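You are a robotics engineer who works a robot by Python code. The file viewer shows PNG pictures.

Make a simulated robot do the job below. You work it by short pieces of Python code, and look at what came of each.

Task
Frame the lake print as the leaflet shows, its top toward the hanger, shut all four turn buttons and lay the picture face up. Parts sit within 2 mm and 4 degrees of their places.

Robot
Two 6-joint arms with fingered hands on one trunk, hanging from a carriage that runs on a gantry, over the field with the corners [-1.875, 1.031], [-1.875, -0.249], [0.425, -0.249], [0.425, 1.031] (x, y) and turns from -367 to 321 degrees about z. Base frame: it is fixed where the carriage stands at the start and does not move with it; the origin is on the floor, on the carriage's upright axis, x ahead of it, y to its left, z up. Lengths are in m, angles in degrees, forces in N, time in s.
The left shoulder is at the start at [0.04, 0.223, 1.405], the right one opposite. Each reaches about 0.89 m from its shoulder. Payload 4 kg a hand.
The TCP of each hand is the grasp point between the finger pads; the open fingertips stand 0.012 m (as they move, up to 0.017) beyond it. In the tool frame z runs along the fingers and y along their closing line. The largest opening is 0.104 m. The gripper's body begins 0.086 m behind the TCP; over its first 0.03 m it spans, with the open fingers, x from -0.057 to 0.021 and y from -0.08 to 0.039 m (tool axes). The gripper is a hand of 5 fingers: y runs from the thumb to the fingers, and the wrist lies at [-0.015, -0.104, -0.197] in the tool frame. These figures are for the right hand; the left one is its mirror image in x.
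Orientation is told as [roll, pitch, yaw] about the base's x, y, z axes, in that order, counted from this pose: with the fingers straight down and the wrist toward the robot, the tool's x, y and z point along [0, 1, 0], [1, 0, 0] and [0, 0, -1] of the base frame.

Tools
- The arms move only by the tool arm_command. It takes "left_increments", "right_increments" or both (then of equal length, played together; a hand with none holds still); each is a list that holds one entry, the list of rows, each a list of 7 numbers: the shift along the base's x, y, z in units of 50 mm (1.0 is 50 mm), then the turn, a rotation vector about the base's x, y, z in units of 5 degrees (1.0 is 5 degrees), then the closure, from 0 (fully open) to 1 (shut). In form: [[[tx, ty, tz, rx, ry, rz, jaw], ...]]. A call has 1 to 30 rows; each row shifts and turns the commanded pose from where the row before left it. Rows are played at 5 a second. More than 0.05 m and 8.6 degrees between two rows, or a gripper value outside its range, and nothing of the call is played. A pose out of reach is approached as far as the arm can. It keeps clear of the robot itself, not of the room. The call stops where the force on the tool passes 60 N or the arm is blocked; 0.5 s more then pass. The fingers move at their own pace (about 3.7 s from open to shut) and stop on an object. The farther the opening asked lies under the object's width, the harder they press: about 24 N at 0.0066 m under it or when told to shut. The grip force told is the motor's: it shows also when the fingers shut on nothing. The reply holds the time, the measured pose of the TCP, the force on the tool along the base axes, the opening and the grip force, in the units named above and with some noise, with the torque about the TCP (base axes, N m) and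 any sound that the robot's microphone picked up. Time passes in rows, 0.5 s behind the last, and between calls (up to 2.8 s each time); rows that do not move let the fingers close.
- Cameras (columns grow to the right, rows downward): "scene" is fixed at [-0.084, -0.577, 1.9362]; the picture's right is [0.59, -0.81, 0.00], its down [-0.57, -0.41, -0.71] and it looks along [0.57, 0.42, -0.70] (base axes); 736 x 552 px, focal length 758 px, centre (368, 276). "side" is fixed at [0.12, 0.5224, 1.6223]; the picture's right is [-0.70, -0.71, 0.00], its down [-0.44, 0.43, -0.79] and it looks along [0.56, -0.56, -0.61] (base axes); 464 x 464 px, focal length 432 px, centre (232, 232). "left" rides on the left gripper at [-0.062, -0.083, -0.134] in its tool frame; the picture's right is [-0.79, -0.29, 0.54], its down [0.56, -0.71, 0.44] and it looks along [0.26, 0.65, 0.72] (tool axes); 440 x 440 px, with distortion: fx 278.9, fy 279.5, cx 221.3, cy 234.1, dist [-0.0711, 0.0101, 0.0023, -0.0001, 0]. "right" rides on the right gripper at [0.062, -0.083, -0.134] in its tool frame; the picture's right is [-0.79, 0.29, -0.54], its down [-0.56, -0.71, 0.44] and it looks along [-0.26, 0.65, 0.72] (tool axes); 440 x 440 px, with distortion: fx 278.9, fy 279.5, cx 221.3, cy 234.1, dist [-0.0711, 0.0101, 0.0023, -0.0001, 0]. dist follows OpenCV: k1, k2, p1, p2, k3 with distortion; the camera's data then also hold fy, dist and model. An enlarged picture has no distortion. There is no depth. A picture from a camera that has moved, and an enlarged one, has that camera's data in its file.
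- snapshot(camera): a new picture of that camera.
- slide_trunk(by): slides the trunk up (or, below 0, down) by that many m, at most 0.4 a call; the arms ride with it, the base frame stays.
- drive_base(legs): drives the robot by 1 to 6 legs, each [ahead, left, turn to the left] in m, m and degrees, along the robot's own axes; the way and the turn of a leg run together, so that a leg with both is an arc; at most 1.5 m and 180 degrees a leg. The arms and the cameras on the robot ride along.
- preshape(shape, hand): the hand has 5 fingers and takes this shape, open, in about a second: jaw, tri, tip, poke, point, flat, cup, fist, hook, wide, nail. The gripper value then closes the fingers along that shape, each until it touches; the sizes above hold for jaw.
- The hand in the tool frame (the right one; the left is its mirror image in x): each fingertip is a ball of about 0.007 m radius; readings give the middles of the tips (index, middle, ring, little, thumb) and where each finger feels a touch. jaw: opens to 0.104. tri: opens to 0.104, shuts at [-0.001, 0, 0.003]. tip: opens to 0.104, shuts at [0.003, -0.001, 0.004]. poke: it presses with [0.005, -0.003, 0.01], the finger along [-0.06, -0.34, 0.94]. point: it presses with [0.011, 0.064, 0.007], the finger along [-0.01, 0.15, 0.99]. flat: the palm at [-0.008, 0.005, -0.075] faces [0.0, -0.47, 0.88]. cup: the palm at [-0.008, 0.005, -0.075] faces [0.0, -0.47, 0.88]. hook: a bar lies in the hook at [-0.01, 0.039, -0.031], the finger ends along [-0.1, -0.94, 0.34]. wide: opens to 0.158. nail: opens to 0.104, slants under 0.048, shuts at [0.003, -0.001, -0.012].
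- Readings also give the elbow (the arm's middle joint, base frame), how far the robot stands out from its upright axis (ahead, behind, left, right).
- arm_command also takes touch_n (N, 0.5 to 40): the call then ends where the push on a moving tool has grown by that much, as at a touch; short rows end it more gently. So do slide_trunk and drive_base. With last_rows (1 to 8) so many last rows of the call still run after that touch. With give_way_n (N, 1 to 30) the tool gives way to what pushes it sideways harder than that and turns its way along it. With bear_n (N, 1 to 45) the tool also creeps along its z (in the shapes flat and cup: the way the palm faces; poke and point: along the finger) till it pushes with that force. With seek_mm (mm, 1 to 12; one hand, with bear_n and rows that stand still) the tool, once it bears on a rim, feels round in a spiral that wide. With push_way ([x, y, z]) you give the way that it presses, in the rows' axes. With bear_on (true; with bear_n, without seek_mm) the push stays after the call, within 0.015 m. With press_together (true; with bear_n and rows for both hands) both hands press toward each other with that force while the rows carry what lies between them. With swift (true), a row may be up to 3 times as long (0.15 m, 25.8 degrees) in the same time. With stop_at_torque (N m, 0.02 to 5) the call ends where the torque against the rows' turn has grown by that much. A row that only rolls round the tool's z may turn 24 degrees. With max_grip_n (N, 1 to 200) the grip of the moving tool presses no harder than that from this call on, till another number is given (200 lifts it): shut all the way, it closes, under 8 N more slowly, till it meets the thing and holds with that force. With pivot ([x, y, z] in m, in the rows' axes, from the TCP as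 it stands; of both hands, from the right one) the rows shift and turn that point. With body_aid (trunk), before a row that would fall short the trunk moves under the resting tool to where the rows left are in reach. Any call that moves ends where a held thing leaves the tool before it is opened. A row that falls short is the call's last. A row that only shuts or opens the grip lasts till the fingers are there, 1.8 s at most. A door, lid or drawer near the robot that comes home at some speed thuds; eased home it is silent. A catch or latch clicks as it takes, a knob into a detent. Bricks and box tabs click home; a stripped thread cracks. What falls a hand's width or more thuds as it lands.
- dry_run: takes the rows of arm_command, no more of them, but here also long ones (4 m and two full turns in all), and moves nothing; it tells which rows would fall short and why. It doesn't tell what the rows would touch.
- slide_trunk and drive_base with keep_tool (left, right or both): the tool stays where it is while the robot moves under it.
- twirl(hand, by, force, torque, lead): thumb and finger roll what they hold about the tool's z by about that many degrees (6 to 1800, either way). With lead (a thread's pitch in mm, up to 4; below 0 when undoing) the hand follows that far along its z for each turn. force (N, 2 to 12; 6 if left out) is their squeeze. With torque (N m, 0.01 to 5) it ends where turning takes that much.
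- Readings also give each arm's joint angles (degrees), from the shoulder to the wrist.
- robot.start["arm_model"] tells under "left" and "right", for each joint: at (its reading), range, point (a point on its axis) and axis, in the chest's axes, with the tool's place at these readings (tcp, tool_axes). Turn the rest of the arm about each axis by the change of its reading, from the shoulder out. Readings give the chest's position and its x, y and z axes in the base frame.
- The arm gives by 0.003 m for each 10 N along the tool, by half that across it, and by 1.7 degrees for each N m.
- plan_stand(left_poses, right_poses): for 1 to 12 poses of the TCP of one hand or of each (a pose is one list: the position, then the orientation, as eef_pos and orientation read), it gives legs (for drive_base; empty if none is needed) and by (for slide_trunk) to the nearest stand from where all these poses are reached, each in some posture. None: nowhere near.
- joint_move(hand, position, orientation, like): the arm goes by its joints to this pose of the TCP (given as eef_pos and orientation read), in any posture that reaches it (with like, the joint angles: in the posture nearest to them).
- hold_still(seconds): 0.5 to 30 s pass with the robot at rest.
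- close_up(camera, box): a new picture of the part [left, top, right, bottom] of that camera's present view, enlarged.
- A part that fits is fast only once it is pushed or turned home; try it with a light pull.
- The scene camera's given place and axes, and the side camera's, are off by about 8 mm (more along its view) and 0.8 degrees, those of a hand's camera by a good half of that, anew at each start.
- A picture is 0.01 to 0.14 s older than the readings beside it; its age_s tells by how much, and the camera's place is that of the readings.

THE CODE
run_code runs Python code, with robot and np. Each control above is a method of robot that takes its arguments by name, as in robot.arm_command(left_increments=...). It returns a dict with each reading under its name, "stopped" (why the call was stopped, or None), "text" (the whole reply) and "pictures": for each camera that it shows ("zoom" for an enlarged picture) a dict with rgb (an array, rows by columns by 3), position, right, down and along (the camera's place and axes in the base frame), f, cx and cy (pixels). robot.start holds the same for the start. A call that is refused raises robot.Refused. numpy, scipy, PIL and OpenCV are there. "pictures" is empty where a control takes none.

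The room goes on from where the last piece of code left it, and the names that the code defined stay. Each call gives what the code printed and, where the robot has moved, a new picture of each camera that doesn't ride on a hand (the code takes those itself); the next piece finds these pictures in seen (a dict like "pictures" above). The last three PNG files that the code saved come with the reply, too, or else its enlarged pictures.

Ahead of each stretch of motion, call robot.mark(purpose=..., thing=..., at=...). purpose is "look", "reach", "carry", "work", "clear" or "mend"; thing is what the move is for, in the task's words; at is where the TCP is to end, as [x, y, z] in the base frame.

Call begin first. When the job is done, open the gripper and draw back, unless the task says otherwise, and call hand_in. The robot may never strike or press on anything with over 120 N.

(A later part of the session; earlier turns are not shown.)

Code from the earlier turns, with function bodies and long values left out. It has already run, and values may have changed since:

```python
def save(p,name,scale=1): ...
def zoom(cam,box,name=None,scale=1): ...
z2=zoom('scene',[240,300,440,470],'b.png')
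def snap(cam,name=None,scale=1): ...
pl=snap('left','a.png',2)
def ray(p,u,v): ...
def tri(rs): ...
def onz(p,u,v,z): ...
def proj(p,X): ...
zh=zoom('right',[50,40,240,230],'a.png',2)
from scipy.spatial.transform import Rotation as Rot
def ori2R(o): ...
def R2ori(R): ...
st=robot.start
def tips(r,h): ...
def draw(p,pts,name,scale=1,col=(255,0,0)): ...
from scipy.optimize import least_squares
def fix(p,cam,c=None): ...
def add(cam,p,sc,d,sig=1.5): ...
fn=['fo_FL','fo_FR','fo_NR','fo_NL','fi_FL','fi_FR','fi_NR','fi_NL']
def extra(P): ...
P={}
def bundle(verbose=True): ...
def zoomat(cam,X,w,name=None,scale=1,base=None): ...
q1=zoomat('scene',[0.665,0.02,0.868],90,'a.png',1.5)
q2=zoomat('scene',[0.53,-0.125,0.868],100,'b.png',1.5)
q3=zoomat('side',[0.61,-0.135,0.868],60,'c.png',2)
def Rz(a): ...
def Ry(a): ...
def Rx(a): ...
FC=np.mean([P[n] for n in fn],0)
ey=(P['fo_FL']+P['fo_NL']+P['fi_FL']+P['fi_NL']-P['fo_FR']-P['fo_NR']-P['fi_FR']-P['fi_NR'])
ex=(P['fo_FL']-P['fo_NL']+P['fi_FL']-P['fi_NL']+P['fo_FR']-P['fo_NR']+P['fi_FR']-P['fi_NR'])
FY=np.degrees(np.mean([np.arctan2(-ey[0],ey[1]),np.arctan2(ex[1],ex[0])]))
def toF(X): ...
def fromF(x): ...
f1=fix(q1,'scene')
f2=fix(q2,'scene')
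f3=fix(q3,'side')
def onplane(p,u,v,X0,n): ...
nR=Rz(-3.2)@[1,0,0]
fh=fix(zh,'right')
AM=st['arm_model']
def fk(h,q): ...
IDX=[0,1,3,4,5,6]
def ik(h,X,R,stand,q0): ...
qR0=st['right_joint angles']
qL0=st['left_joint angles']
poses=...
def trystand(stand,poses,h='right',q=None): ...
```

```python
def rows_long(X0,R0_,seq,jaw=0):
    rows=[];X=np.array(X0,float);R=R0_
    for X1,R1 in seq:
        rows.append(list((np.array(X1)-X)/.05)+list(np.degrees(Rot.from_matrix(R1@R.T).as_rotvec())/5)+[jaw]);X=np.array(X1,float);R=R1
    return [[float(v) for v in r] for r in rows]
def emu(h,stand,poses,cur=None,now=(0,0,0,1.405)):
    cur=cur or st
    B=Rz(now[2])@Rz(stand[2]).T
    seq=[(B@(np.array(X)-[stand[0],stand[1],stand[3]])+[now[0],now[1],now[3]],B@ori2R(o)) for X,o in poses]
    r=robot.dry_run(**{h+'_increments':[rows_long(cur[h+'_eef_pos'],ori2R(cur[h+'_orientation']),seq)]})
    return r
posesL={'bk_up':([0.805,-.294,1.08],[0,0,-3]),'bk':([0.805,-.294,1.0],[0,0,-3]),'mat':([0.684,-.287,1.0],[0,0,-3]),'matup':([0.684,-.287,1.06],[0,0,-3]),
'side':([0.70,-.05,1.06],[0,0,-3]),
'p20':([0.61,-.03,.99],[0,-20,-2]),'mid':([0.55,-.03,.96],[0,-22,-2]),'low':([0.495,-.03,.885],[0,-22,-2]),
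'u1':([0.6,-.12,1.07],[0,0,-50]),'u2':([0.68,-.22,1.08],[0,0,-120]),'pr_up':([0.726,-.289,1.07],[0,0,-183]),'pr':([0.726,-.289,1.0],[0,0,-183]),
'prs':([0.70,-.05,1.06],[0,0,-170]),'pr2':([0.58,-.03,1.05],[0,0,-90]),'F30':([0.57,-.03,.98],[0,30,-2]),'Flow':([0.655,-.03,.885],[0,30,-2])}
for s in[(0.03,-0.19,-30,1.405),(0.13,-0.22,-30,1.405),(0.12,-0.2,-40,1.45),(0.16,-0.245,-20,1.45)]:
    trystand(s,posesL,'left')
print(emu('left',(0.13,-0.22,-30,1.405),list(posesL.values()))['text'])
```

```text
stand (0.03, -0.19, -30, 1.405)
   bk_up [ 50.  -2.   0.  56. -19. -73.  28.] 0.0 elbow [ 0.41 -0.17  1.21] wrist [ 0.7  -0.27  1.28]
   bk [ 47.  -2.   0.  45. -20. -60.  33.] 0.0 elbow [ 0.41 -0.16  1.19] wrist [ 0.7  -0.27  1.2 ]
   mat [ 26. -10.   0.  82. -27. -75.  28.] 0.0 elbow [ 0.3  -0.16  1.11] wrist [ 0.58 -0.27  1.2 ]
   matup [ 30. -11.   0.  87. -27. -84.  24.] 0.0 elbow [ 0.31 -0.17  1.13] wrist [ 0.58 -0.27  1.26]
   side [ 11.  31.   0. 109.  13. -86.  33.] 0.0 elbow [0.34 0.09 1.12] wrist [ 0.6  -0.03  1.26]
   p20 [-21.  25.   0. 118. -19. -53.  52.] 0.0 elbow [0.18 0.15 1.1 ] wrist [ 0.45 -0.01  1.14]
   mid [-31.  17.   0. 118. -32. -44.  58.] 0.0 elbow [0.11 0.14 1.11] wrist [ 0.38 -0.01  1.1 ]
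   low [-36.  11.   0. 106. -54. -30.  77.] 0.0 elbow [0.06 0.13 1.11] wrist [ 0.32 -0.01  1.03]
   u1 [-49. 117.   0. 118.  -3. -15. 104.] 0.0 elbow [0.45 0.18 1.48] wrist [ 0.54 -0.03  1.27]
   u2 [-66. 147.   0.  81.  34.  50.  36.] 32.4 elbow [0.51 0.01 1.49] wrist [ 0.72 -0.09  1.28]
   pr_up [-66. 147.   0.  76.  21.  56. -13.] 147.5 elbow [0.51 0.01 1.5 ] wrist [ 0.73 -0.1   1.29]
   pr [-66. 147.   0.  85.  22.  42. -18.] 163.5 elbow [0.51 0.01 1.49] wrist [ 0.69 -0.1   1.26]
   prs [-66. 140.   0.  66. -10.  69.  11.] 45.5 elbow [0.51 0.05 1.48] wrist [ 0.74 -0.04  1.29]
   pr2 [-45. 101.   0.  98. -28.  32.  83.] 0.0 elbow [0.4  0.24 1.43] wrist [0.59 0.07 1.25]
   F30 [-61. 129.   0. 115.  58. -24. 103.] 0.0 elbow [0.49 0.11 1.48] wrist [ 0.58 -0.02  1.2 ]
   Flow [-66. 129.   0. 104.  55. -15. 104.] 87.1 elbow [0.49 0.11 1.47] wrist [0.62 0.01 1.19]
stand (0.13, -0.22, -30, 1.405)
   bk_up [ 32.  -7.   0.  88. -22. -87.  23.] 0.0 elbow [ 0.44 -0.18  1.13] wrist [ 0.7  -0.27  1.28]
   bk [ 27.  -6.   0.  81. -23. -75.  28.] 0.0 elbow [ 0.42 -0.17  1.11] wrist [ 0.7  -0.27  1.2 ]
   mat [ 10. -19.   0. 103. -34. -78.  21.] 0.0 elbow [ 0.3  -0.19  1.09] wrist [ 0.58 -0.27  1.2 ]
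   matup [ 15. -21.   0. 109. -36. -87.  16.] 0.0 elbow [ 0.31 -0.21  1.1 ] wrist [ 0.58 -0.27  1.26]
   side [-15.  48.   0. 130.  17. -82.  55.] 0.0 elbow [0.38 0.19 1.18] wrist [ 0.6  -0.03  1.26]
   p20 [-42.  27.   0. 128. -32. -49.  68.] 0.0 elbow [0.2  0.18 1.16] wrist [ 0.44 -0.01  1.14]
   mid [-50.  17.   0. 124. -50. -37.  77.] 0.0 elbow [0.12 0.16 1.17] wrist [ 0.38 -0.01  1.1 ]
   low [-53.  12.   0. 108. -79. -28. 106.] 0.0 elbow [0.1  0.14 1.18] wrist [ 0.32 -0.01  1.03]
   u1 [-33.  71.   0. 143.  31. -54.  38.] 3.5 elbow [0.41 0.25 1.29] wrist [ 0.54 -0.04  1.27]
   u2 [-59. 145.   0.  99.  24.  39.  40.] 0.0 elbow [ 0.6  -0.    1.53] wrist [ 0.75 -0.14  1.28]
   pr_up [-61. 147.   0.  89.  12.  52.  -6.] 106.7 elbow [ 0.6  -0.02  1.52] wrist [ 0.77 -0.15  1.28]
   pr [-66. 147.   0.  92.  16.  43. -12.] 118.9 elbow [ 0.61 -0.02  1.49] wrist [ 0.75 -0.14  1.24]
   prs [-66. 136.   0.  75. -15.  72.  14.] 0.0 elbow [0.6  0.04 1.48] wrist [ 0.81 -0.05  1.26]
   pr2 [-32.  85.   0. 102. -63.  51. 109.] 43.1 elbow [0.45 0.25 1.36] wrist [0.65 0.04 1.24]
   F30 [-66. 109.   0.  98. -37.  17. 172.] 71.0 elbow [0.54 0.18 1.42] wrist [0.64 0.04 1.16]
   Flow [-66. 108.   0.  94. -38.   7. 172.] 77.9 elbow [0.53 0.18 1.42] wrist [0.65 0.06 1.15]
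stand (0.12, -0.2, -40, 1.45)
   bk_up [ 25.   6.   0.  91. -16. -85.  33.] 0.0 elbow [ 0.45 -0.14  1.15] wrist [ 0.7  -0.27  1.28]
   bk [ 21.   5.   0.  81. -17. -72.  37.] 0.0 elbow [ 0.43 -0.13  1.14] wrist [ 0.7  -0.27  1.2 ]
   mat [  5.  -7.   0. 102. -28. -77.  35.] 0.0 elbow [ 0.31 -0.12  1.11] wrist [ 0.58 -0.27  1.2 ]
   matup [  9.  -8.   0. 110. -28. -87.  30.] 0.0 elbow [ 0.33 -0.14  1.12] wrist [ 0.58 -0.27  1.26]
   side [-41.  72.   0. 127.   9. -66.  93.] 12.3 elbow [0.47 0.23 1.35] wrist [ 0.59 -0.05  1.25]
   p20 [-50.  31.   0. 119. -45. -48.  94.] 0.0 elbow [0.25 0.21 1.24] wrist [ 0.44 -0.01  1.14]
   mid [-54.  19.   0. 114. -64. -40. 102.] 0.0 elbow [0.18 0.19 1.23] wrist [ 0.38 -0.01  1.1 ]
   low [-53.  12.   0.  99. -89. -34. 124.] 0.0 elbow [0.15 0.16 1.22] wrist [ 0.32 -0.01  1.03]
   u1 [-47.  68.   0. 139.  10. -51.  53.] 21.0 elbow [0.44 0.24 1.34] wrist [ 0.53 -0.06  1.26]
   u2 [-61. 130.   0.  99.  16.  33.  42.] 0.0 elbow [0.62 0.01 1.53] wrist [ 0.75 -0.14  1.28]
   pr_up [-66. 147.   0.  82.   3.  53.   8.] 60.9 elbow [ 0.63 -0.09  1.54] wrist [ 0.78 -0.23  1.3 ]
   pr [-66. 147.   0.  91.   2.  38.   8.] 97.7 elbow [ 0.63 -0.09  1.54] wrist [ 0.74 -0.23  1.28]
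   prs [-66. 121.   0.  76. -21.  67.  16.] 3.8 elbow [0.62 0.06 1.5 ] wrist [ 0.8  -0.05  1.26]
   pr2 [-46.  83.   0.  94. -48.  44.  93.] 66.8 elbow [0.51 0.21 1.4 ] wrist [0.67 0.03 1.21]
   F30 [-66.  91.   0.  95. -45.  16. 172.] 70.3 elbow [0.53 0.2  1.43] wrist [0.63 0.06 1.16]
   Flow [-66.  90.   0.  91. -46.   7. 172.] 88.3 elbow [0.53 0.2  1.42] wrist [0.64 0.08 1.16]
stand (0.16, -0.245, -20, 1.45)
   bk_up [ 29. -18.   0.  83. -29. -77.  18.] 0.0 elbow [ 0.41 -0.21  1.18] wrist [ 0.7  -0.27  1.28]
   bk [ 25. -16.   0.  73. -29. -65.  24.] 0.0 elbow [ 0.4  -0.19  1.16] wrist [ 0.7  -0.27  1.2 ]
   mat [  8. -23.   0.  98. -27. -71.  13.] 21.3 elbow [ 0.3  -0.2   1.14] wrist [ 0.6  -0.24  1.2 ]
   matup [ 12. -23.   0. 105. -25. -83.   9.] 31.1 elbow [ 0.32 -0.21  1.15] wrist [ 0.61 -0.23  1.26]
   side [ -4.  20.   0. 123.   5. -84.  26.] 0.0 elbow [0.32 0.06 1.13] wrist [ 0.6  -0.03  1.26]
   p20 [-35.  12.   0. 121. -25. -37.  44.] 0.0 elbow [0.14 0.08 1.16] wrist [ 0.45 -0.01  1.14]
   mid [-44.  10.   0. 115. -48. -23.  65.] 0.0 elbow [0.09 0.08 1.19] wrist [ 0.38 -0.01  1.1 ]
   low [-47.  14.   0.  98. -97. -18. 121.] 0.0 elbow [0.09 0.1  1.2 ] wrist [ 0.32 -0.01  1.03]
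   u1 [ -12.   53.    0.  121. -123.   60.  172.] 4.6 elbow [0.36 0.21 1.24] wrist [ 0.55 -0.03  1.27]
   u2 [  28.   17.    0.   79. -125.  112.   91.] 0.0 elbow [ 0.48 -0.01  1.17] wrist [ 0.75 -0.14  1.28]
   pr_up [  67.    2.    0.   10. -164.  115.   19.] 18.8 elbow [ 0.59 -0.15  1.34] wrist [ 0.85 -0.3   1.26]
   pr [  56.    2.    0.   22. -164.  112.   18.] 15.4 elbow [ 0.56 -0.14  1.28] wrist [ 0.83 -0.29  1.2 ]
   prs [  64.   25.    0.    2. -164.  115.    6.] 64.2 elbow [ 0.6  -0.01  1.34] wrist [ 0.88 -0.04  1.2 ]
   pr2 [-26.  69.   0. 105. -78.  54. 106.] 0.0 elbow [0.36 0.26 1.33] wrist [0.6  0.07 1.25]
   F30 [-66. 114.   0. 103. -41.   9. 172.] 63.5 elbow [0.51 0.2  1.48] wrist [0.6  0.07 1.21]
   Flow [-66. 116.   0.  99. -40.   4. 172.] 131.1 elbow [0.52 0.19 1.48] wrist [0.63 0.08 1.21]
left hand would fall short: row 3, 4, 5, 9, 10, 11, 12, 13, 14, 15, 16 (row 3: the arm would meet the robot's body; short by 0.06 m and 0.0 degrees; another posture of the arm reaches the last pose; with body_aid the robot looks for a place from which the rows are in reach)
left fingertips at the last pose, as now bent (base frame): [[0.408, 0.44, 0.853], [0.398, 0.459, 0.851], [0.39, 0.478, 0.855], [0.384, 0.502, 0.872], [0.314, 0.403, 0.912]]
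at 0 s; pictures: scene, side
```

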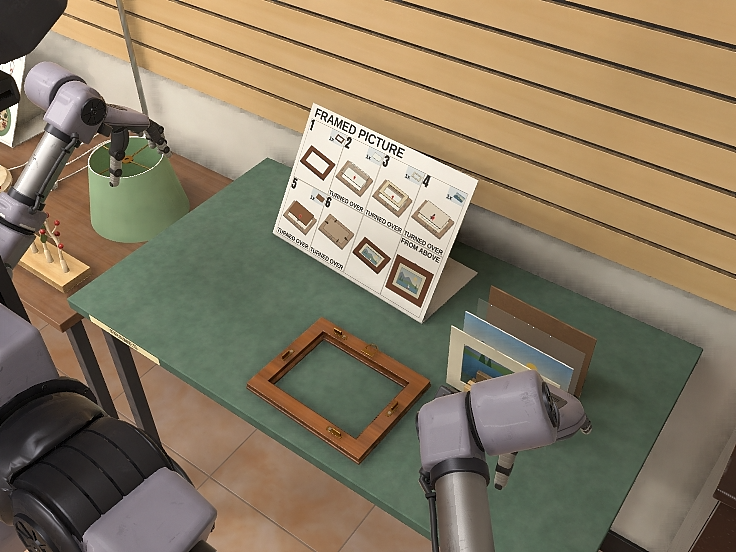

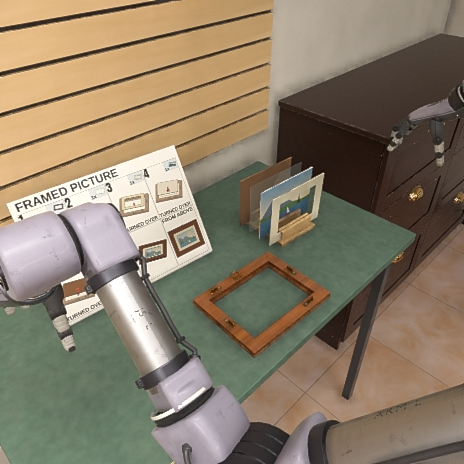

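```python
def rodr(a,t):
    K=np.array([[0,-a[2],a[1]],[a[2],0,-a[0]],[-a[1],a[0],0]])
    return np.eye(3)+np.sin(t)[:,None,None]*K+(1-np.cos(t))[:,None,None]*(K@K)
def fkv(h,Q):
    m=AM[h];N=len(Q);R=np.tile(np.eye(3),(N,1,1));t=np.zeros((N,3));pts=[];ax=[]
    for k,i in enumerate(IDX):
        p0=np.array(m['point'][i]);a=np.array(m['axis'][i]);a=a/np.linalg.norm(a)
        pts.append(R@p0+t);ax.append(R@a)
        Ri=rodr(a,np.radians(Q[:,k]-m['at'][i]))
        t=t+np.einsum('nij,nj->ni',R,p0-Ri@p0);R=R@Ri
    return R@np.array(m['tcp'])+t,R@np.array(m['tool_axes']).T,np.stack(pts,1),np.stack(ax,1)
def ikv(h,X,R,ST,Q,it=12):
    B=rodr([0,0,1],np.radians(ST[:,2]));c=ST[:,[0,1,3]]
    Xl=np.einsum('nji,nj->ni',B,np.array(X)-c);Rl=B.transpose(0,2,1)@R
    Q=Q.copy()
    for _ in range(it):
        p,r,pts,ax=fkv(h,Q)
        e=np.concatenate([Xl-p,0.2*Rot.from_matrix(Rl@r.transpose(0,2,1)).as_rotvec()],1)
        J=np.concatenate([np.cross(ax,p[:,None]-pts),0.2*ax],2).transpose(0,2,1)
        d=np.linalg.solve(J.transpose(0,2,1)@J+1e-5*np.eye(6),np.einsum('nji,nj->ni',J,e)[...,None])[...,0]
        d=np.degrees(d);d*=np.minimum(1,15/np.abs(d).max(1,keepdims=True).clip(1e-9))
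        Q+=d;Q[:,2]=Q[:,2].clip(3,160);Q[:,1]=Q[:,1].clip(-60,88)
    return Q,np.linalg.norm(e,axis=1),np.einsum('nij,nkj->nki',B,pts)+c[:,None]
def margin(Q,e):
    m=np.stack([Q[:,0]+66,(Q[:,1]+4)*2,78-Q[:,1],144-Q[:,2],Q[:,2]-15,164-abs(Q[:,3]),115-abs(Q[:,4]),abs(Q[:,4])-8,172-abs(Q[:,5])],1).min(1)
    return np.where(e<1e-3,m,-99)
def evalst(h,poses,ST):
    Q=np.tile([10,25,95,0,-70,10.],(len(ST),1));M=np.full(len(ST),99.)
    for X,o in poses:
        Q,e,_=ikv(h,X,ori2R(o),ST,Q);M=np.minimum(M,margin(Q,e))
    return M
import itertools,time
ST=np.array(list(itertools.product(np.arange(-.05,.26,.05),np.arange(-.24,.37,.06),np.arange(-60,61,10),[1.405,1.48,1.55,1.61])))
pick=[([0.805,-.294,1.06],[0,0,-3]),([0.805,-.294,1.0],[0,0,-3]),([0.684,-.287,1.0],[0,0,-3]),([0.684,-.287,1.06],[0,0,-3]),([0.72,-.08,1.07],[0,0,-3])]
Tv=[([0.61,-.03,.99],[0,-20,-2]),([0.495,-.03,.885],[0,-22,-2])]
Fv=[([0.57,-.03,.99],[0,30,-2]),([0.655,-.03,.885],[0,30,-2])]
def prv(s): return [([0.6,-.1,1.06],[0,0,0]),([0.62,-.14,1.06],[0,0,s*45]),([0.66,-.2,1.06],[0,0,s*90]),([0.7,-.25,1.06],[0,0,s*135]),([0.726,-.289,1.06],[0,0,s*180-3]),([0.726,-.289,1.0],[0,0,s*180-3])]
RES={};t0=time.time()
for h in('left','right'):
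    for n,ps in dict(pick=pick,T=Tv,F=Fv,prp=prv(1),prm=prv(-1)).items():
        RES[h,n]=evalst(h,ps,ST)
    for combo in(['pick','T'],['pick','F'],['F','prp'],['F','prm'],['pick','F','prp'],['pick','F','prm'],['pick','T','F','prp'],['pick','T','F','prm']):
        M=np.min([RES[h,c] for c in combo],0);k=np.argsort(-M)[:4]
        print(h,combo,[(ST[i].round(2).tolist(),round(M[i])) for i in k])
print(time.time()-t0)
```

```text
left ['pick', 'T'] [([0.05, -0.18, -50.0, 1.55], 24), ([0.0, -0.24, -40.0, 1.48], 22), ([0.0, -0.12, -50.0, 1.48], 21), ([0.05, -0.24, -40.0, 1.55], 19)]
left ['pick', 'F'] [([0.1, -0.12, -60.0, 1.61], 25), ([0.05, -0.18, -50.0, 1.55], 24), ([0.05, -0.06, -60.0, 1.55], 23), ([0.1, -0.24, -50.0, 1.61], 22)]
left ['F', 'prp'] [([0.25, -0.24, -30.0, 1.61], -43), ([0.2, -0.24, -30.0, 1.55], -44), ([0.15, -0.24, -30.0, 1.48], -44), ([0.15, -0.24, -40.0, 1.55], -46)]
left ['F', 'prm'] [([0.15, -0.18, -60.0, 1.61], 3), ([0.25, -0.18, -60.0, 1.61], 3), ([0.2, -0.18, -60.0, 1.61], 3), ([0.2, -0.12, -60.0, 1.61], 2)]
left ['pick', 'F', 'prp'] [([0.25, -0.24, -30.0, 1.61], -43), ([0.2, -0.24, -30.0, 1.55], -44), ([0.15, -0.24, -30.0, 1.48], -44), ([0.15, -0.24, -40.0, 1.55], -46)]
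left ['pick', 'F', 'prm'] [([0.15, -0.18, -60.0, 1.61], 3), ([0.2, -0.18, -60.0, 1.61], 3), ([0.2, -0.12, -60.0, 1.61], 1), ([0.15, -0.24, -50.0, 1.61], 0)]
left ['pick', 'T', 'F', 'prp'] [([0.25, -0.24, -30.0, 1.61], -43), ([0.2, -0.24, -30.0, 1.55], -44), ([0.15, -0.24, -30.0, 1.48], -44), ([0.15, -0.24, -40.0, 1.55], -46)]
left ['pick', 'T', 'F', 'prm'] [([0.15, -0.18, -60.0, 1.61], 3), ([0.2, -0.18, -60.0, 1.61], 2), ([0.2, -0.12, -60.0, 1.61], 1), ([0.15, -0.24, -50.0, 1.61], -1)]
right ['pick', 'T'] [([0.1, 0.12, 30.0, 1.61], 14), ([0.0, 0.0, 40.0, 1.55], 13), ([0.0, -0.12, 60.0, 1.61], 12), ([0.05, 0.06, 30.0, 1.55], 12)]
right ['pick', 'F'] [([0.05, -0.06, 40.0, 1.55], 21), ([0.05, 0.06, 30.0, 1.55], 20), ([0.1, 0.0, 40.0, 1.61], 20), ([0.1, 0.12, 20.0, 1.55], 19)]
right ['F', 'prp'] [([0.1, -0.18, 60.0, 1.61], 8), ([0.2, 0.0, 40.0, 1.61], 5), ([0.15, -0.12, 60.0, 1.61], 5), ([0.15, -0.18, 60.0, 1.61], 5)]
right ['F', 'prm'] [([0.2, 0.12, 20.0, 1.55], -12), ([0.25, 0.12, 20.0, 1.61], -15), ([0.25, 0.18, 20.0, 1.55], -15), ([0.25, 0.18, 30.0, 1.61], -15)]
right ['pick', 'F', 'prp'] [([0.1, -0.18, 60.0, 1.61], 8), ([0.2, 0.0, 40.0, 1.61], 5), ([0.15, -0.18, 60.0, 1.61], 5), ([0.15, -0.06, 50.0, 1.61], 2)]
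right ['pick', 'F', 'prm'] [([0.2, 0.12, 20.0, 1.55], -12), ([0.25, 0.12, 20.0, 1.61], -15), ([0.15, 0.06, 20.0, 1.48], -18), ([0.2, 0.12, 10.0, 1.48], -18)]
right ['pick', 'T', 'F', 'prp'] [([0.25, 0.06, 30.0, 1.61], -4), ([0.2, 0.06, 30.0, 1.61], -6), ([0.25, 0.06, 40.0, 1.61], -8), ([0.2, 0.0, 50.0, 1.61], -9)]
right ['pick', 'T', 'F', 'prm'] [([0.2, 0.12, 20.0, 1.55], -12), ([0.25, 0.12, 20.0, 1.61], -15), ([0.2, 0.06, 20.0, 1.55], -21), ([0.25, 0.12, 10.0, 1.55], -21)]
9.235957145690918
at 0 s; pictures: none, as the robot has not moved
```

```python
from scipy.spatial.transform import Slerp
def mid(a,b,n=3):
    s=Slerp([0,1],Rot.from_matrix([ori2R(a[1]),ori2R(b[1])]))
    return [(list(np.array(a[0])*(1-t)+np.array(b[0])*t),list(R2ori(s(t).as_matrix()))) for t in np.linspace(0,1,n+2)]
def sidev(s,tilt=90):
    # s=+1: right edge (tool z=+y), s=-1: left edge
    y=-.289-s*.09;x=.726-s*.005
    a=([x,y,.94],[s*tilt,0,-3]);b=([x,y,1.02],[s*tilt,0,-3]);c=([.577,-.03-s*.04,1.06],[0,-20,-s*90-2]);d=([.58,-.03+s*.11,.885],[0,-22,-s*90-2])
    return mid(([.55,-.1,1.0],[0,-10,0]),a)+mid(b,c)+[d]
ST=np.array(list(itertools.product(np.arange(-.05,.26,.05),np.arange(-.24,.37,.06),np.arange(-60,61,10),[1.33,1.405,1.48,1.55,1.61])))
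for h in('left','right'):
    for n,ps in dict(pick=pick,T=Tv,sR=sidev(1,90 if h=='right' else 70),sL=sidev(-1,75)).items():
        RES[h,n]=evalst(h,ps,ST)
    for combo in(['sR'],['sL'],['pick','T','sR'],['pick','T','sL']):
        M=np.min([RES[h,c] for c in combo],0);k=np.argsort(-M)[:5]
        print(h,combo,[(ST[i].round(2).tolist(),round(M[i])) for i in k])
```

```text
left ['sR'] [([0.15, -0.12, -20.0, 1.61], -99), ([0.15, -0.12, 10.0, 1.61], -99), ([0.15, -0.12, 10.0, 1.55], -99), ([0.15, -0.12, 0.0, 1.61], -99), ([0.15, -0.12, 0.0, 1.55], -99)]
left ['sL'] [([0.0, -0.24, -30.0, 1.4], -8), ([-0.05, -0.18, -30.0, 1.33], -9), ([0.0, -0.18, -30.0, 1.4], -10), ([-0.05, -0.24, -30.0, 1.33], -10), ([0.1, -0.24, -30.0, 1.48], -11)]
left ['pick', 'T', 'sR'] [([0.1, 0.3, -50.0, 1.55], -99), ([0.1, 0.24, 50.0, 1.55], -99), ([0.1, 0.24, 50.0, 1.61], -99), ([0.1, 0.24, 60.0, 1.33], -99), ([0.1, 0.24, 60.0, 1.4], -99)]
left ['pick', 'T', 'sL'] [([0.0, -0.24, -30.0, 1.4], -8), ([0.0, -0.18, -30.0, 1.4], -10), ([-0.05, -0.24, -30.0, 1.33], -10), ([0.05, -0.12, -40.0, 1.48], -11), ([0.05, -0.24, -30.0, 1.4], -12)]
right ['sR'] [([0.1, 0.24, 10.0, 1.33], -99), ([0.1, 0.24, 40.0, 1.33], -99), ([0.1, 0.24, 40.0, 1.4], -99), ([0.1, 0.24, 40.0, 1.48], -99), ([0.1, 0.24, 40.0, 1.55], -99)]
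right ['sL'] [([0.1, 0.24, 10.0, 1.4], 17), ([0.1, 0.06, 30.0, 1.48], 17), ([0.2, 0.24, 10.0, 1.48], 16), ([0.05, 0.18, 20.0, 1.4], 16), ([0.05, 0.12, 20.0, 1.4], 16)]
right ['pick', 'T', 'sR'] [([0.1, -0.06, -10.0, 1.55], -99), ([0.1, -0.06, 20.0, 1.61], -99), ([0.1, -0.06, 30.0, 1.33], -99), ([0.1, -0.06, 30.0, 1.4], -99), ([0.1, -0.06, 30.0, 1.48], -99)]
right ['pick', 'T', 'sL'] [([0.1, 0.24, 10.0, 1.4], 11), ([0.25, 0.3, -10.0, 1.4], 5), ([0.15, 0.24, 0.0, 1.4], 4), ([0.1, 0.24, 0.0, 1.33], 4), ([0.1, 0.12, 20.0, 1.48], 4)]
at 0 s; pictures: none, as the robot has not moved
```

```python
def sideL(tilt):
    y=-.199;x=.731
    Ra=ori2R([-tilt,0,-3])
    Rrel=ori2R([-90,0,-3]).T@Ra
    a=([x,y,.94],[-tilt,0,-3]);b=([x,y,1.01],[-tilt,0,-3])
    c=([.577,0.0,1.06],list(R2ori(ori2R([0,-20,88])@Rrel)));d=([.573,-.14,.885],list(R2ori(ori2R([0,-22,88])@Rrel)))
    return mid(([.52,-.03,.95],[0,-10,0]),([x,y+.05,.95],a[1]))+[a]+mid(b,c)+[d]
btn=[([.66,.04,.885],[0,0,0]),([.58,.09,.885],[0,0,0]),([.48,-.09,.885],[0,0,0]),([.58,-.15,.885],[0,0,0])]
flip1=[([.55,-.03,.885],[0,0,0]),([.45,-.03,.885],[0,-20,0]),([.40,-.03,.88],[0,-40,0]),([.39,-.03,.87],[0,-50,0]),([.42,-.03,.86],[0,-60,0]),([.44,-.03,.95],[0,-55,0]),([.47,-.03,1.0],[0,-40,0]),([.53,-.03,1.04],[0,-20,0]),([.6,-.03,1.06],[0,0,0])]
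flip2=[([.48,-.03,1.06],[0,0,0]),([.57,-.03,1.02],[0,30,0]),([.65,-.03,.93],[0,55,0]),([.68,-.03,.87],[0,45,0])]
ST=np.array(list(itertools.product(np.arange(-.1,.26,.035),np.arange(-.24,.40,.04),np.arange(-20,61,5),[1.27,1.33,1.405,1.46,1.52])))
print(len(ST));h='right'
for n,ps in dict(pick=pick,T=Tv,sL=sideL(70),btn=btn,f1=flip1,f2=flip2).items():
    RES[h,n]=evalst(h,ps,ST)
for combo in(['pick','T','sL'],['pick','T','sL','btn'],['f1','f2'],['btn','f1','f2'],['pick','T','sL','btn','f1','f2']):
    M=np.min([RES[h,c] for c in combo],0);k=np.argsort(-M)[:8]
    print(h,combo,[(ST[i].round(3).tolist(),round(M[i])) for i in k])
z=zoom('scene',[0,0,240,300],'a.png',1.3)
```

```text
14960
right ['pick', 'T', 'sL'] [([-0.065, 0.04, 30.0, 1.27], 1), ([0.075, 0.2, 10.0, 1.33], 0), ([0.075, 0.2, 10.0, 1.27], 0), ([0.005, 0.16, 15.0, 1.27], 0), ([0.04, 0.2, 15.0, 1.27], 0), ([-0.03, 0.12, 20.0, 1.27], 0), ([-0.03, 0.08, 25.0, 1.33], -1), ([0.04, 0.16, 15.0, 1.33], -1)]
right ['pick', 'T', 'sL', 'btn'] [([-0.1, 0.0, 35.0, 1.27], -5), ([-0.065, 0.04, 30.0, 1.27], -5), ([-0.03, 0.08, 25.0, 1.33], -12), ([-0.03, 0.08, 25.0, 1.27], -15), ([0.04, 0.2, 15.0, 1.27], -16), ([-0.065, 0.0, 30.0, 1.27], -16), ([-0.03, 0.12, 20.0, 1.27], -16), ([-0.065, 0.04, 25.0, 1.27], -17)]
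right ['f1', 'f2'] [([0.075, 0.12, 25.0, 1.46], 2), ([0.04, 0.08, 40.0, 1.46], 1), ([0.04, 0.04, 45.0, 1.46], 1), ([0.04, 0.04, 40.0, 1.46], 1), ([0.075, 0.08, 35.0, 1.46], 1), ([0.075, 0.12, 30.0, 1.46], 0), ([0.005, 0.04, 40.0, 1.405], 0), ([0.075, 0.16, 30.0, 1.46], 0)]
right ['btn', 'f1', 'f2'] [([0.04, 0.08, 40.0, 1.46], 1), ([0.04, 0.04, 45.0, 1.46], 1), ([0.04, 0.04, 40.0, 1.46], 0), ([0.005, 0.04, 40.0, 1.405], 0), ([0.075, 0.16, 30.0, 1.46], 0), ([0.075, 0.12, 35.0, 1.46], -1), ([0.075, 0.08, 40.0, 1.46], -1), ([0.11, 0.16, 30.0, 1.46], -3)]
right ['pick', 'T', 'sL', 'btn', 'f1', 'f2'] [([0.04, 0.2, 15.0, 1.27], -20), ([0.04, 0.16, 15.0, 1.33], -26), ([0.075, 0.12, 15.0, 1.405], -37), ([0.18, 0.24, 0.0, 1.405], -44), ([0.215, 0.24, 0.0, 1.405], -49), ([0.145, 0.24, 0.0, 1.33], -51), ([0.11, 0.24, 0.0, 1.27], -52), ([0.04, -0.24, 45.0, 1.33], -85)]
at 0 s; pictures: a.png
```

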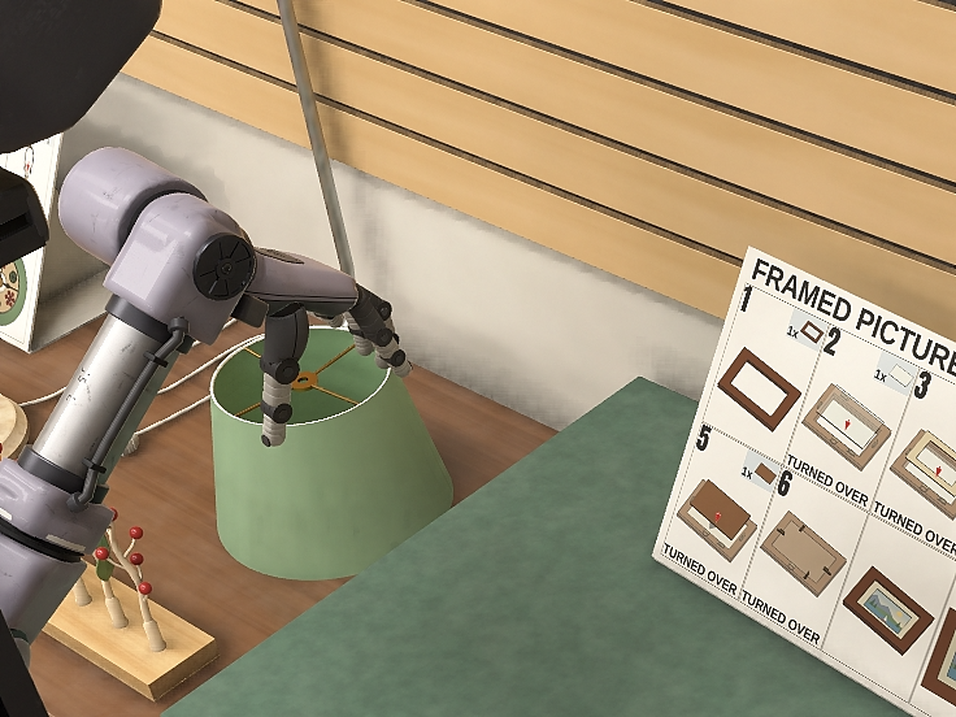

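```python
def show(h,stand,poses,Q=None):
    Q=np.array([[10,25,95,0,-70,10.]]) if Q is None else np.array([Q],float)
    for X,o in poses:
        R=ori2R(o) if np.ndim(o)==1 else o
        Q,e,pts=ikv(h,X,R,np.array([stand],float),Q,20)
        print('  ',np.round(X,3),np.round(R2ori(R)),Q[0].round(0),'err' if e[0]>1e-3 else '',round(margin(Q,e)[0]),'el',pts[0,2].round(2),'wr',pts[0,4].round(2))
for s in[(0.1,0.22,10,1.405),(0.1,0.16,20,1.48)]:
    print(s)
    for ps in(pick+Tv,sideL(75),btn,flip1+flip2):
        show('right',s,ps);print()
print(tri([ray(fix(z,'scene'),305/1.3,380/1.3),ray(fix(pl,'left'),236/2,657/2)]))
```

```text
8. 126.  -6. -55.  18.]  18 el [ 0.07 -0.06  1.08] wr [ 0.38 -0.05  1.13]
   [ 0.573 -0.06   0.95 ] [-19.  -7.   1.] [-12.   2. 115. -23. -62.   9.]  12 el [ 0.14 -0.01  1.06] wr [ 0.44 -0.01  1.13]
   [ 0.626 -0.09   0.95 ] [-38.  -4.   0.] [ -1.   0.  98. -43. -61.   7.]  8 el [0.2  0.01 1.06] wr [0.51 0.02 1.11]
   [ 0.678 -0.119  0.95 ] [-56.  -2.  -1.] [  9.   1.  76. -62. -59.  14.]  11 el [0.26 0.01 1.07] wr [0.57 0.04 1.07]
   [ 0.731 -0.149  0.95 ] [-75.   0.  -3.] [ 22.   4.  46. -84. -60.  27.]  16 el [0.34 0.01 1.1 ] wr [0.64 0.04 1.02]
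   [ 0.731 -0.199  0.94 ] [-75.   0.  -3.] [ 22.   9.  43. -82. -56.  30.]  26 el [ 0.34 -0.02  1.1 ] wr [ 0.64 -0.01  1.01]
   [ 0.731 -0.199  1.01 ] [-75.   0.  -3.] [ 19.   9.  61. -73. -59.  13.]  27 el [ 0.33 -0.02  1.09] wr [ 0.64 -0.01  1.08]
   [ 0.692 -0.149  1.022] [-52.  10.  21.] [  9.  11.  99. -24. -67. -29.]  31 el [ 0.27 -0.05  1.08] wr [ 0.57 -0.04  1.17]
   [ 0.654 -0.1    1.035] [-26.  10.  47.] [  5.  28. 116.  24. -83. -35.]  28 el [ 0.26 -0.14  1.11] wr [ 0.55 -0.1   1.23]
   [ 0.615 -0.05   1.048] [-3. -1. 70.] [  7.  45. 113.  73. -81. -41.]  31 el [ 0.28 -0.22  1.17] wr [ 0.58 -0.15  1.24]
   [0.577 0.    1.06 ] [ 15. -20.  88.] [ 16.  40.  96. 101. -99. -54.]  16 el [ 0.32 -0.19  1.16] wr [ 0.64 -0.16  1.2 ]
   [ 0.573 -0.14   0.885] [ 15. -22.  88.] [  47.   33.    9.   69. -107. -119.] err -99 el [ 0.41 -0.15  1.2 ] wr [ 0.63 -0.3   1.02]

   [0.66  0.04  0.885] [0. 0. 0.] [  6.  -2.  91.  -9. -61.  11.]  4 el [0.24 0.03 1.07] wr [0.56 0.02 1.08]
   [0.58  0.09  0.885] [0. 0. 0.] [ -5. -15. 102. -19. -60.   8.]  -21 el [0.16 0.09 1.07] wr [0.48 0.07 1.08]
   [ 0.48  -0.09   0.885] [0. 0. 0.] [-31.  23. 119.   3. -51.  27.]  25 el [ 0.06 -0.15  1.12] wr [ 0.38 -0.11  1.08]
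   [ 0.58  -0.15   0.885] [0. 0. 0.] [-16.  32. 104.  18. -51.  23.]  40 el [ 0.16 -0.18  1.12] wr [ 0.48 -0.17  1.08]

   [ 0.55  -0.03   0.885] [0. 0. 0.] [-15.   8. 111.  -1. -60.  15.]  24 el [ 0.13 -0.05  1.07] wr [ 0.45 -0.05  1.08]
   [ 0.45  -0.03   0.885] [  0. -20.   0.] [-41.   4. 113. -29. -19.  37.]  11 el [-0.02 -0.05  1.13] wr [ 0.28 -0.05  1.03]
   [ 0.4  -0.03  0.88] [  0. -40.   0.] [ -49.   20.   98. -136.  -30.  160.]  12 el [-0.02 -0.14  1.17] wr [ 0.19 -0.05  0.96]
   [ 0.39 -0.03  0.87] [  0. -50.   0.] [ -46.   17.   88. -149.  -45.  171.]  1 el [-0.02 -0.13  1.15] wr [ 0.17 -0.05  0.92]
   [ 0.42 -0.03  0.86] [  0. -60.   0.] [ -37.   15.   76. -156.  -57.  177.]  -5 el [ 0.02 -0.11  1.12] wr [ 0.2  -0.05  0.87]
   [ 0.44 -0.03  0.95] [  0. -55.   0.] [ -47.   22.  101. -138.  -41.  161.]  11 el [-0.01 -0.16  1.16] wr [ 0.22 -0.05  0.98]
   [ 0.47 -0.03  1.  ] [  0. -40.   0.] [-48.  24. 118. -93. -23. 117.]  15 el [-0.01 -0.17  1.17] wr [ 0.26 -0.05  1.08]
   [ 0.53 -0.03  1.04] [  0. -20.   0.] [-26.  10. 138.  -8. -57.  20.]  6 el [ 0.07 -0.08  1.09] wr [ 0.36 -0.05  1.19]
   [ 0.6  -0.03  1.06] [0. 0. 0.] [  3.  15. 128.   6. -94.  17.]  16 el [ 0.24 -0.07  1.07] wr [ 0.5  -0.05  1.26]
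   [ 0.48 -0.03  1.06] [0. 0. 0.] [-19.  15. 148.   2. -93.  20.]  -4 el [ 0.12 -0.09  1.08] wr [ 0.38 -0.05  1.26]
   [ 0.57 -0.03  1.02] [ 0. 30.  0.] [  14.   13.  112.   13. -118.   15.]  -3 el [ 0.3  -0.05  1.09] wr [ 0.58 -0.05  1.24]
   [ 0.65 -0.03  0.93] [ 0. 55.  0.] [  44.    9.   41.    7. -104.    4.]  11 el [0.44 0.   1.18] wr [ 0.75 -0.05  1.13]
   [ 0.68 -0.03  0.87] [ 0. 45.  0.] [ 48.   8.  26.   6. -82.   2.]  11 el [0.45 0.01 1.2 ] wr [ 0.75 -0.05  1.08]

(0.1, 0.16, 20, 1.48)
   [ 0.805 -0.294  1.06 ] [ 0.  0. -3.] [ 15.  48.  70.  40. -54.  10.]  30 el [ 0.38 -0.25  1.27] wr [ 0.7  -0.3   1.26]
   [ 0.805 -0.294  1.   ] [ 0.  0. -3.] [ 18.  42.  58.  38. -47.   3.]  36 el [ 0.4  -0.22  1.25] wr [ 0.7 -0.3  1.2]
   [ 0.684 -0.287  1.   ] [ 0.  0. -3.] [-22.  58.  91.  34. -37.  39.]  20 el [ 0.28 -0.32  1.3 ] wr [ 0.58 -0.3   1.2 ]
   [ 0.684 -0.287  1.06 ] [ 0.  0. -3.] [-43.  82.  99.  31. -25.  69.] err -99 el [ 0.34 -0.36  1.45] wr [ 0.58 -0.29  1.25]
   [ 0.72 -0.08  1.07] [ 0.  0. -3.] [  5.  26. 105.   9. -76.  29.]  39 el [ 0.32 -0.16  1.17] wr [ 0.61 -0.09  1.27]
   [ 0.61 -0.03  0.99] [  0. -20.  -2.] [-21.   6. 108. -28. -38.  42.]  21 el [ 0.14 -0.1   1.15] wr [ 0.44 -0.04  1.14]
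   [ 0.495 -0.03   0.885] [  0. -22.  -2.] [-34.   7.  89. -90. -19. 109.]  11 el [ 0.07 -0.13  1.18] wr [ 0.32 -0.04  1.03]

   [ 0.52 -0.03  0.95] [  0. -10.   0.] [-31.   2. 114. -22. -40.  33.]  12 el [ 0.08 -0.1   1.17] wr [ 0.38 -0.05  1.13]
   [ 0.573 -0.06   0.95 ] [-19.  -7.   1.] [-19.   1. 104. -36. -52.  29.]  10 el [ 0.14 -0.07  1.14] wr [ 0.44 -0.01  1.13]
   [ 0.626 -0.09   0.95 ] [-38.  -4.   0.] [ -7.   2.  88. -51. -58.  28.]  12 el [ 0.21 -0.05  1.14] wr [0.51 0.02 1.11]
   [ 0.678 -0.119  0.95 ] [-56.  -2.  -1.] [  5.   4.  66. -67. -61.  32.]  15 el [ 0.28 -0.04  1.14] wr [0.57 0.04 1.07]
   [ 0.731 -0.149  0.95 ] [-75.   0.  -3.] [ 23.   6.  30. -86. -65.  45.]  15 el [ 0.38 -0.02  1.18] wr [0.64 0.04 1.02]
   [ 0.731 -0.199  0.94 ] [-75.   0.  -3.] [ 22.  11.  27. -85. -61.  48.]  12 el [ 0.38 -0.04  1.18] wr [ 0.64 -0.01  1.01]
   [ 0.731 -0.199  1.01 ] [-75.   0.  -3.] [ 14.  12.  53. -75. -65.  28.]  31 el [ 0.34 -0.06  1.16] wr [ 0.64 -0.01  1.08]
   [ 0.692 -0.149  1.022] [-52.  10.  21.] [ -1.  13.  94. -32. -62. -11.]  35 el [ 0.26 -0.1   1.14] wr [ 0.57 -0.04  1.17]
   [ 0.654 -0.1    1.035] [-26.  10.  47.] [ -9.  29. 115.  16. -69. -24.]  29 el [ 0.25 -0.2   1.18] wr [ 0.55 -0.1   1.23]
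   [ 0.615 -0.05   1.048] [-3. -1. 70.] [-11.  49. 115.  67. -62. -36.]  29 el [ 0.29 -0.29  1.25] wr [ 0.58 -0.15  1.24]
   [0.577 0.    1.06 ] [ 15. -20.  88.] [  1.  45.  98. 102. -82. -60.]  33 el [ 0.33 -0.25  1.24] wr [ 0.64 -0.16  1.2 ]
   [ 0.573 -0.14   0.885] [ 15. -22.  88.] [  34.   34.   10.   81. -100. -122.] err -99 el [ 0.42 -0.17  1.24] wr [ 0.63 -0.3   1.02]

   [0.66  0.04  0.885] [0. 0. 0.] [  1.  -0.  81. -16. -48.  27.]  8 el [ 0.25 -0.02  1.14] wr [0.56 0.02 1.08]
   [0.58  0.09  0.885] [0. 0. 0.] [ -8. -11.  89. -28. -47.  28.]  -15 el [0.17 0.02 1.14] wr [0.48 0.07 1.08]
   [ 0.48  -0.09   0.885] [0. 0. 0.] [-35.  13. 106. -12. -39.  37.]  31 el [ 0.08 -0.16  1.19] wr [ 0.38 -0.11  1.08]
   [ 0.58  -0.15   0.885] [0. 0. 0.] [-23.  26.  95.   4. -39.  35.]  31 el [ 0.18 -0.21  1.18] wr [ 0.48 -0.17  1.08]

   [ 0.55  -0.03   0.885] [0. 0. 0.] [-20.   5. 100. -12. -46.  29.]  18 el [ 0.14 -0.09  1.15] wr [ 0.45 -0.05  1.08]
   [ 0.45  -0.03   0.885] [  0. -20.   0.] [-41.   7.  92. -94. -17. 113.]  9 el [ 0.04 -0.14  1.2 ] wr [ 0.28 -0.05  1.03]
   [ 0.4  -0.03  0.88] [  0. -40.   0.] [ -43.    8.   80. -144.  -42.  164.]  8 el [ 0.03 -0.15  1.21] wr [ 0.19 -0.05  0.96]
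   [ 0.39 -0.03  0.87] [  0. -50.   0.] [ -38.    6.   67. -152.  -59.  172.]  0 el [ 0.05 -0.13  1.19] wr [ 0.17 -0.05  0.92]
   [ 0.42 -0.03  0.86] [  0. -60.   0.] [ -27.    6.   49. -156.  -75.  176.]  -4 el [ 0.11 -0.11  1.16] wr [ 0.2  -0.05  0.87]
   [ 0.44 -0.03  0.95] [  0. -55.   0.] [ -42.   10.   85. -146.  -52.  164.]  8 el [ 0.04 -0.16  1.21] wr [ 0.22 -0.05  0.98]
   [ 0.47 -0.03  1.  ] [  0. -40.   0.] [ -47.   13.  106. -115.  -29.  135.]  19 el [ 0.03 -0.18  1.23] wr [ 0.26 -0.05  1.08]
   [ 0.53 -0.03  1.04] [  0. -20.   0.] [-35.   1. 127. -26. -40.  34.]  11 el [ 0.06 -0.1   1.18] wr [ 0.36 -0.05  1.19]
   [ 0.6  -0.03  1.06] [0. 0. 0.] [-11.  13. 125.  -2. -80.  26.]  19 el [ 0.21 -0.12  1.15] wr [ 0.5  -0.05  1.26]
   [ 0.48 -0.03  1.06] [0. 0. 0.] [-30.   1. 140. -12. -75.  20.]  4 el [ 0.08 -0.09  1.17] wr [ 0.38 -0.05  1.26]
   [ 0.57 -0.03  1.02] [ 0. 30.  0.] [   1.   16.  112.   14. -106.   25.]  9 el [ 0.28 -0.11  1.15] wr [ 0.58 -0.05  1.24]
   [ 0.65 -0.03  0.93] [ 0. 55.  0.] [ 36.  13.  40.  14. -95.  10.]  20 el [ 0.45 -0.03  1.23] wr [ 0.75 -0.05  1.13]
   [ 0.68 -0.03  0.87] [ 0. 45.  0.] [ 45.  11.  14.  10. -68.   7.] err -99 el [ 0.5 -0.   1.3] wr [ 0.75 -0.04  1.1 ]

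(array([0.8494, 0.8564, 0.8388]), [0.002720939614938518, 0.0027209396149385015])
at 0 s; pictures: none, as the robot has not moved
```

```python
ST=np.array(list(itertools.product(np.arange(.06,.23,.02),np.arange(.14,.33,.02),np.arange(-10,21,2.5),[1.33,1.37,1.405,1.44])))
for n,ps in dict(pick=pick,T=Tv,sL=sideL(80),btn=btn).items():
    RES[h,n]=evalst(h,ps,ST)
for combo in(['pick','T','sL'],['pick','T','sL','btn']):
    M=np.min([RES[h,c] for c in combo],0);k=np.argsort(-M)[:10]
    print(h,combo,[(ST[i].round(3).tolist(),round(M[i])) for i in k])
    M2=np.where(ST[:,3]==1.405,M,-99);k=np.argsort(-M2)[:5]
    print('   ',[(ST[i].round(3).tolist(),round(M[i])) for i in k])
s=(0.14,0.24,7.5,1.405)
for ps in(pick+Tv,sideL(80),btn):
    show('right',s,ps)
print(emu('right',s,pick+Tv+sideL(80)+btn)['text'])
```

```text
right ['pick', 'T', 'sL'] [([0.06, 0.22, 12.5, 1.33], 9), ([0.06, 0.22, 12.5, 1.37], 9), ([0.06, 0.18, 15.0, 1.405], 8), ([0.06, 0.2, 12.5, 1.37], 8), ([0.08, 0.24, 10.0, 1.33], 7), ([0.06, 0.22, 10.0, 1.33], 7), ([0.06, 0.2, 12.5, 1.33], 7), ([0.08, 0.24, 10.0, 1.37], 7), ([0.08, 0.2, 12.5, 1.405], 7), ([0.08, 0.22, 10.0, 1.37], 7)]
    [([0.06, 0.18, 15.0, 1.405], 8), ([0.08, 0.2, 12.5, 1.405], 7), ([0.14, 0.26, 5.0, 1.405], 7), ([0.1, 0.22, 10.0, 1.405], 7), ([0.12, 0.24, 7.5, 1.405], 6)]
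right ['pick', 'T', 'sL', 'btn'] [([0.16, 0.32, 5.0, 1.37], -6), ([0.06, 0.22, 15.0, 1.37], -7), ([0.18, 0.32, 2.5, 1.37], -7), ([0.06, 0.24, 12.5, 1.33], -7), ([0.12, 0.3, 5.0, 1.33], -7), ([0.08, 0.26, 10.0, 1.33], -8), ([0.08, 0.24, 12.5, 1.37], -8), ([0.1, 0.28, 7.5, 1.33], -8), ([0.12, 0.28, 7.5, 1.37], -8), ([0.1, 0.26, 10.0, 1.37], -8)]
    [([0.1, 0.24, 12.5, 1.405], -9), ([0.18, 0.3, 2.5, 1.405], -14), ([0.16, 0.28, 5.0, 1.405], -16), ([0.1, 0.22, 12.5, 1.405], -16), ([0.14, 0.26, 7.5, 1.405], -17)]
   [ 0.805 -0.294  1.06 ] [ 0.  0. -3.] [ 35.  41.  65.  38. -68.  -7.]  37 el [ 0.41 -0.18  1.21] wr [ 0.7  -0.3   1.26]
   [ 0.805 -0.294  1.   ] [ 0.  0. -3.] [ 34.  38.  56.  37. -60. -11.]  40 el [ 0.41 -0.16  1.2 ] wr [ 0.7 -0.3  1.2]
   [ 0.684 -0.287  1.   ] [ 0.  0. -3.] [ -5.  58.  93.  48. -50.  17.]  20 el [ 0.26 -0.26  1.22] wr [ 0.58 -0.3   1.2 ]
   [ 0.684 -0.287  1.06 ] [ 0.  0. -3.] [-12.  72. 100.  55. -47.  27.]  6 el [ 0.26 -0.3   1.3 ] wr [ 0.58 -0.3   1.26]
   [ 0.72 -0.08  1.07] [ 0.  0. -3.] [ 16.  23. 110.  15. -88.  16.]  27 el [ 0.34 -0.09  1.11] wr [ 0.61 -0.09  1.27]
   [ 0.61 -0.03  0.99] [  0. -20.  -2.] [-19.  10. 124.  -7. -49.  19.]  20 el [ 0.13 -0.04  1.07] wr [ 0.44 -0.04  1.14]
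   [ 0.495 -0.03   0.885] [  0. -22.  -2.] [-39.   6. 110. -34. -16.  44.]  8 el [ 0.02 -0.04  1.12] wr [ 0.32 -0.04  1.03]
   [ 0.52 -0.03  0.95] [  0. -10.   0.] [-31.  10. 130.  -4. -52.  18.]  14 el [ 0.07 -0.06  1.1 ] wr [ 0.38 -0.05  1.13]
   [ 0.573 -0.06   0.95 ] [-20.  -7.   1.] [-17.   1. 119. -23. -60.   6.]  11 el [0.14 0.01 1.07] wr [ 0.44 -0.01  1.13]
   [ 0.626 -0.09   0.95 ] [-40.  -4.   0.] [ -7.  -1. 102. -45. -58.   5.]  5 el [0.2  0.03 1.06] wr [0.51 0.03 1.1 ]
   [ 0.678 -0.119  0.95 ] [-60.  -2.  -1.] [  4.   0.  80. -67. -57.  13.]  9 el [0.26 0.03 1.06] wr [0.57 0.05 1.06]
   [ 0.731 -0.149  0.95 ] [-80.   0.  -3.] [ 17.   4.  51. -90. -60.  27.]  15 el [0.34 0.02 1.09] wr [0.64 0.05 1.  ]
   [ 0.731 -0.199  0.94 ] [-80.   0.  -3.] [ 17.   9.  48. -88. -56.  30.]  25 el [ 0.34 -0.01  1.09] wr [ 0.64 -0.    0.99]
   [ 0.731 -0.199  1.01 ] [-80.   0.  -3.] [ 14.   9.  65. -78. -58.  13.]  26 el [ 0.33 -0.01  1.08] wr [ 0.64 -0.    1.06]
   [ 0.692 -0.149  1.022] [-57.  10.  21.] [  3.  10. 103. -29. -63. -31.]  28 el [ 0.26 -0.03  1.07] wr [ 0.56 -0.03  1.16]
   [ 0.654 -0.1    1.035] [-31.  10.  47.] [ -2.  29. 122.  21. -79. -37.]  22 el [ 0.25 -0.14  1.1 ] wr [ 0.54 -0.09  1.23]
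   [ 0.615 -0.05   1.048] [-8. -1. 70.] [ -3.  52. 121.  73. -71. -40.]  23 el [ 0.26 -0.24  1.19] wr [ 0.57 -0.15  1.24]
   [0.577 0.    1.06 ] [ 10. -20.  88.] [  8.  47. 106. 105. -90. -57.]  25 el [ 0.3  -0.22  1.17] wr [ 0.62 -0.17  1.2 ]
   [ 0.573 -0.14   0.885] [ 10. -22.  88.] [  21.   38.   48.   90. -104. -103.]  11 el [ 0.36 -0.17  1.16] wr [ 0.62 -0.31  1.02]
   [0.66  0.04  0.885] [0. 0. 0.] [  1.  -3.  98.  -8. -62.   8.]  2 el [0.24 0.05 1.06] wr [0.56 0.02 1.08]
   [0.58  0.09  0.885] [0. 0. 0.] [-11. -16. 108. -18. -59.   3.]  -25 el [0.16 0.12 1.07] wr [0.48 0.07 1.08]
   [ 0.48  -0.09   0.885] [0. 0. 0.] [-37.  26. 121.   4. -47.  28.]  23 el [ 0.07 -0.15  1.14] wr [ 0.38 -0.11  1.08]
   [ 0.58  -0.15   0.885] [0. 0. 0.] [-21.  35. 107.  19. -48.  23.]  37 el [ 0.16 -0.18  1.13] wr [ 0.48 -0.17  1.08]
right hand would fall short: row 21 (row 21: the arm would meet the robot's body; short by 0.028 m and 0.0 degrees; another posture of the arm reaches the last pose; with body_aid the robot looks for a place from which the rows are in reach)
right fingertips at the last pose, as now bent (base frame): [[0.444, -0.443, 0.882], [0.442, -0.464, 0.881], [0.439, -0.484, 0.885], [0.432, -0.508, 0.903], [0.327, -0.438, 0.883]]
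at 0 s; pictures: scene, side
```

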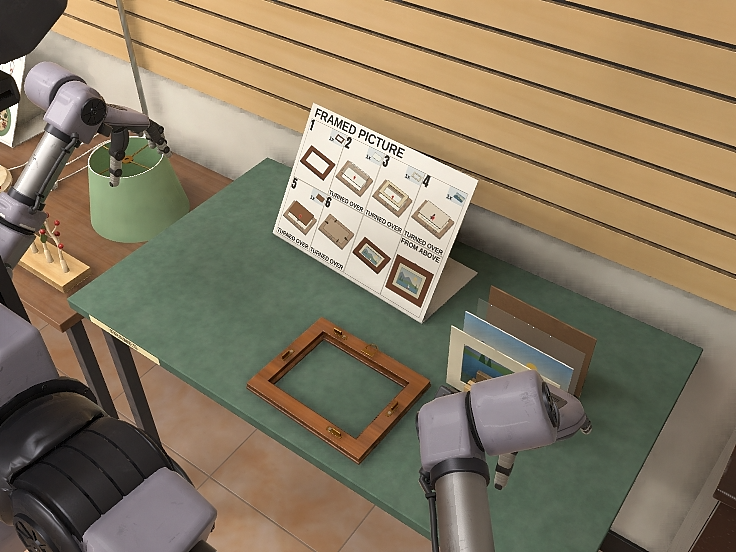

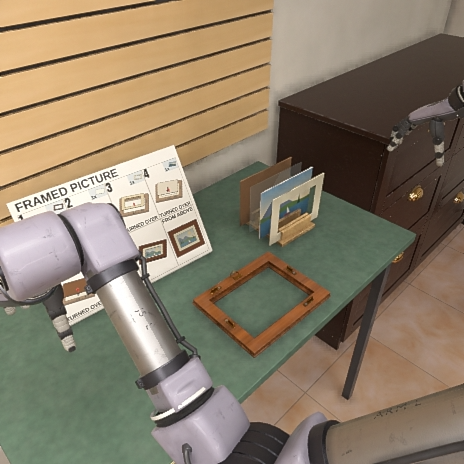

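```python
w1=zoomat('side',[0.75,-0.19,0.94],78,'a.png',2)
w2=zoomat('side',[0.74,-0.39,1.0],60,'b.png',2)
w3=zoomat('scene',[0.75,-0.195,1.01],80,'c.png',1.5)
```

```text
at 0 s; pictures: a.png, b.png, c.png
```

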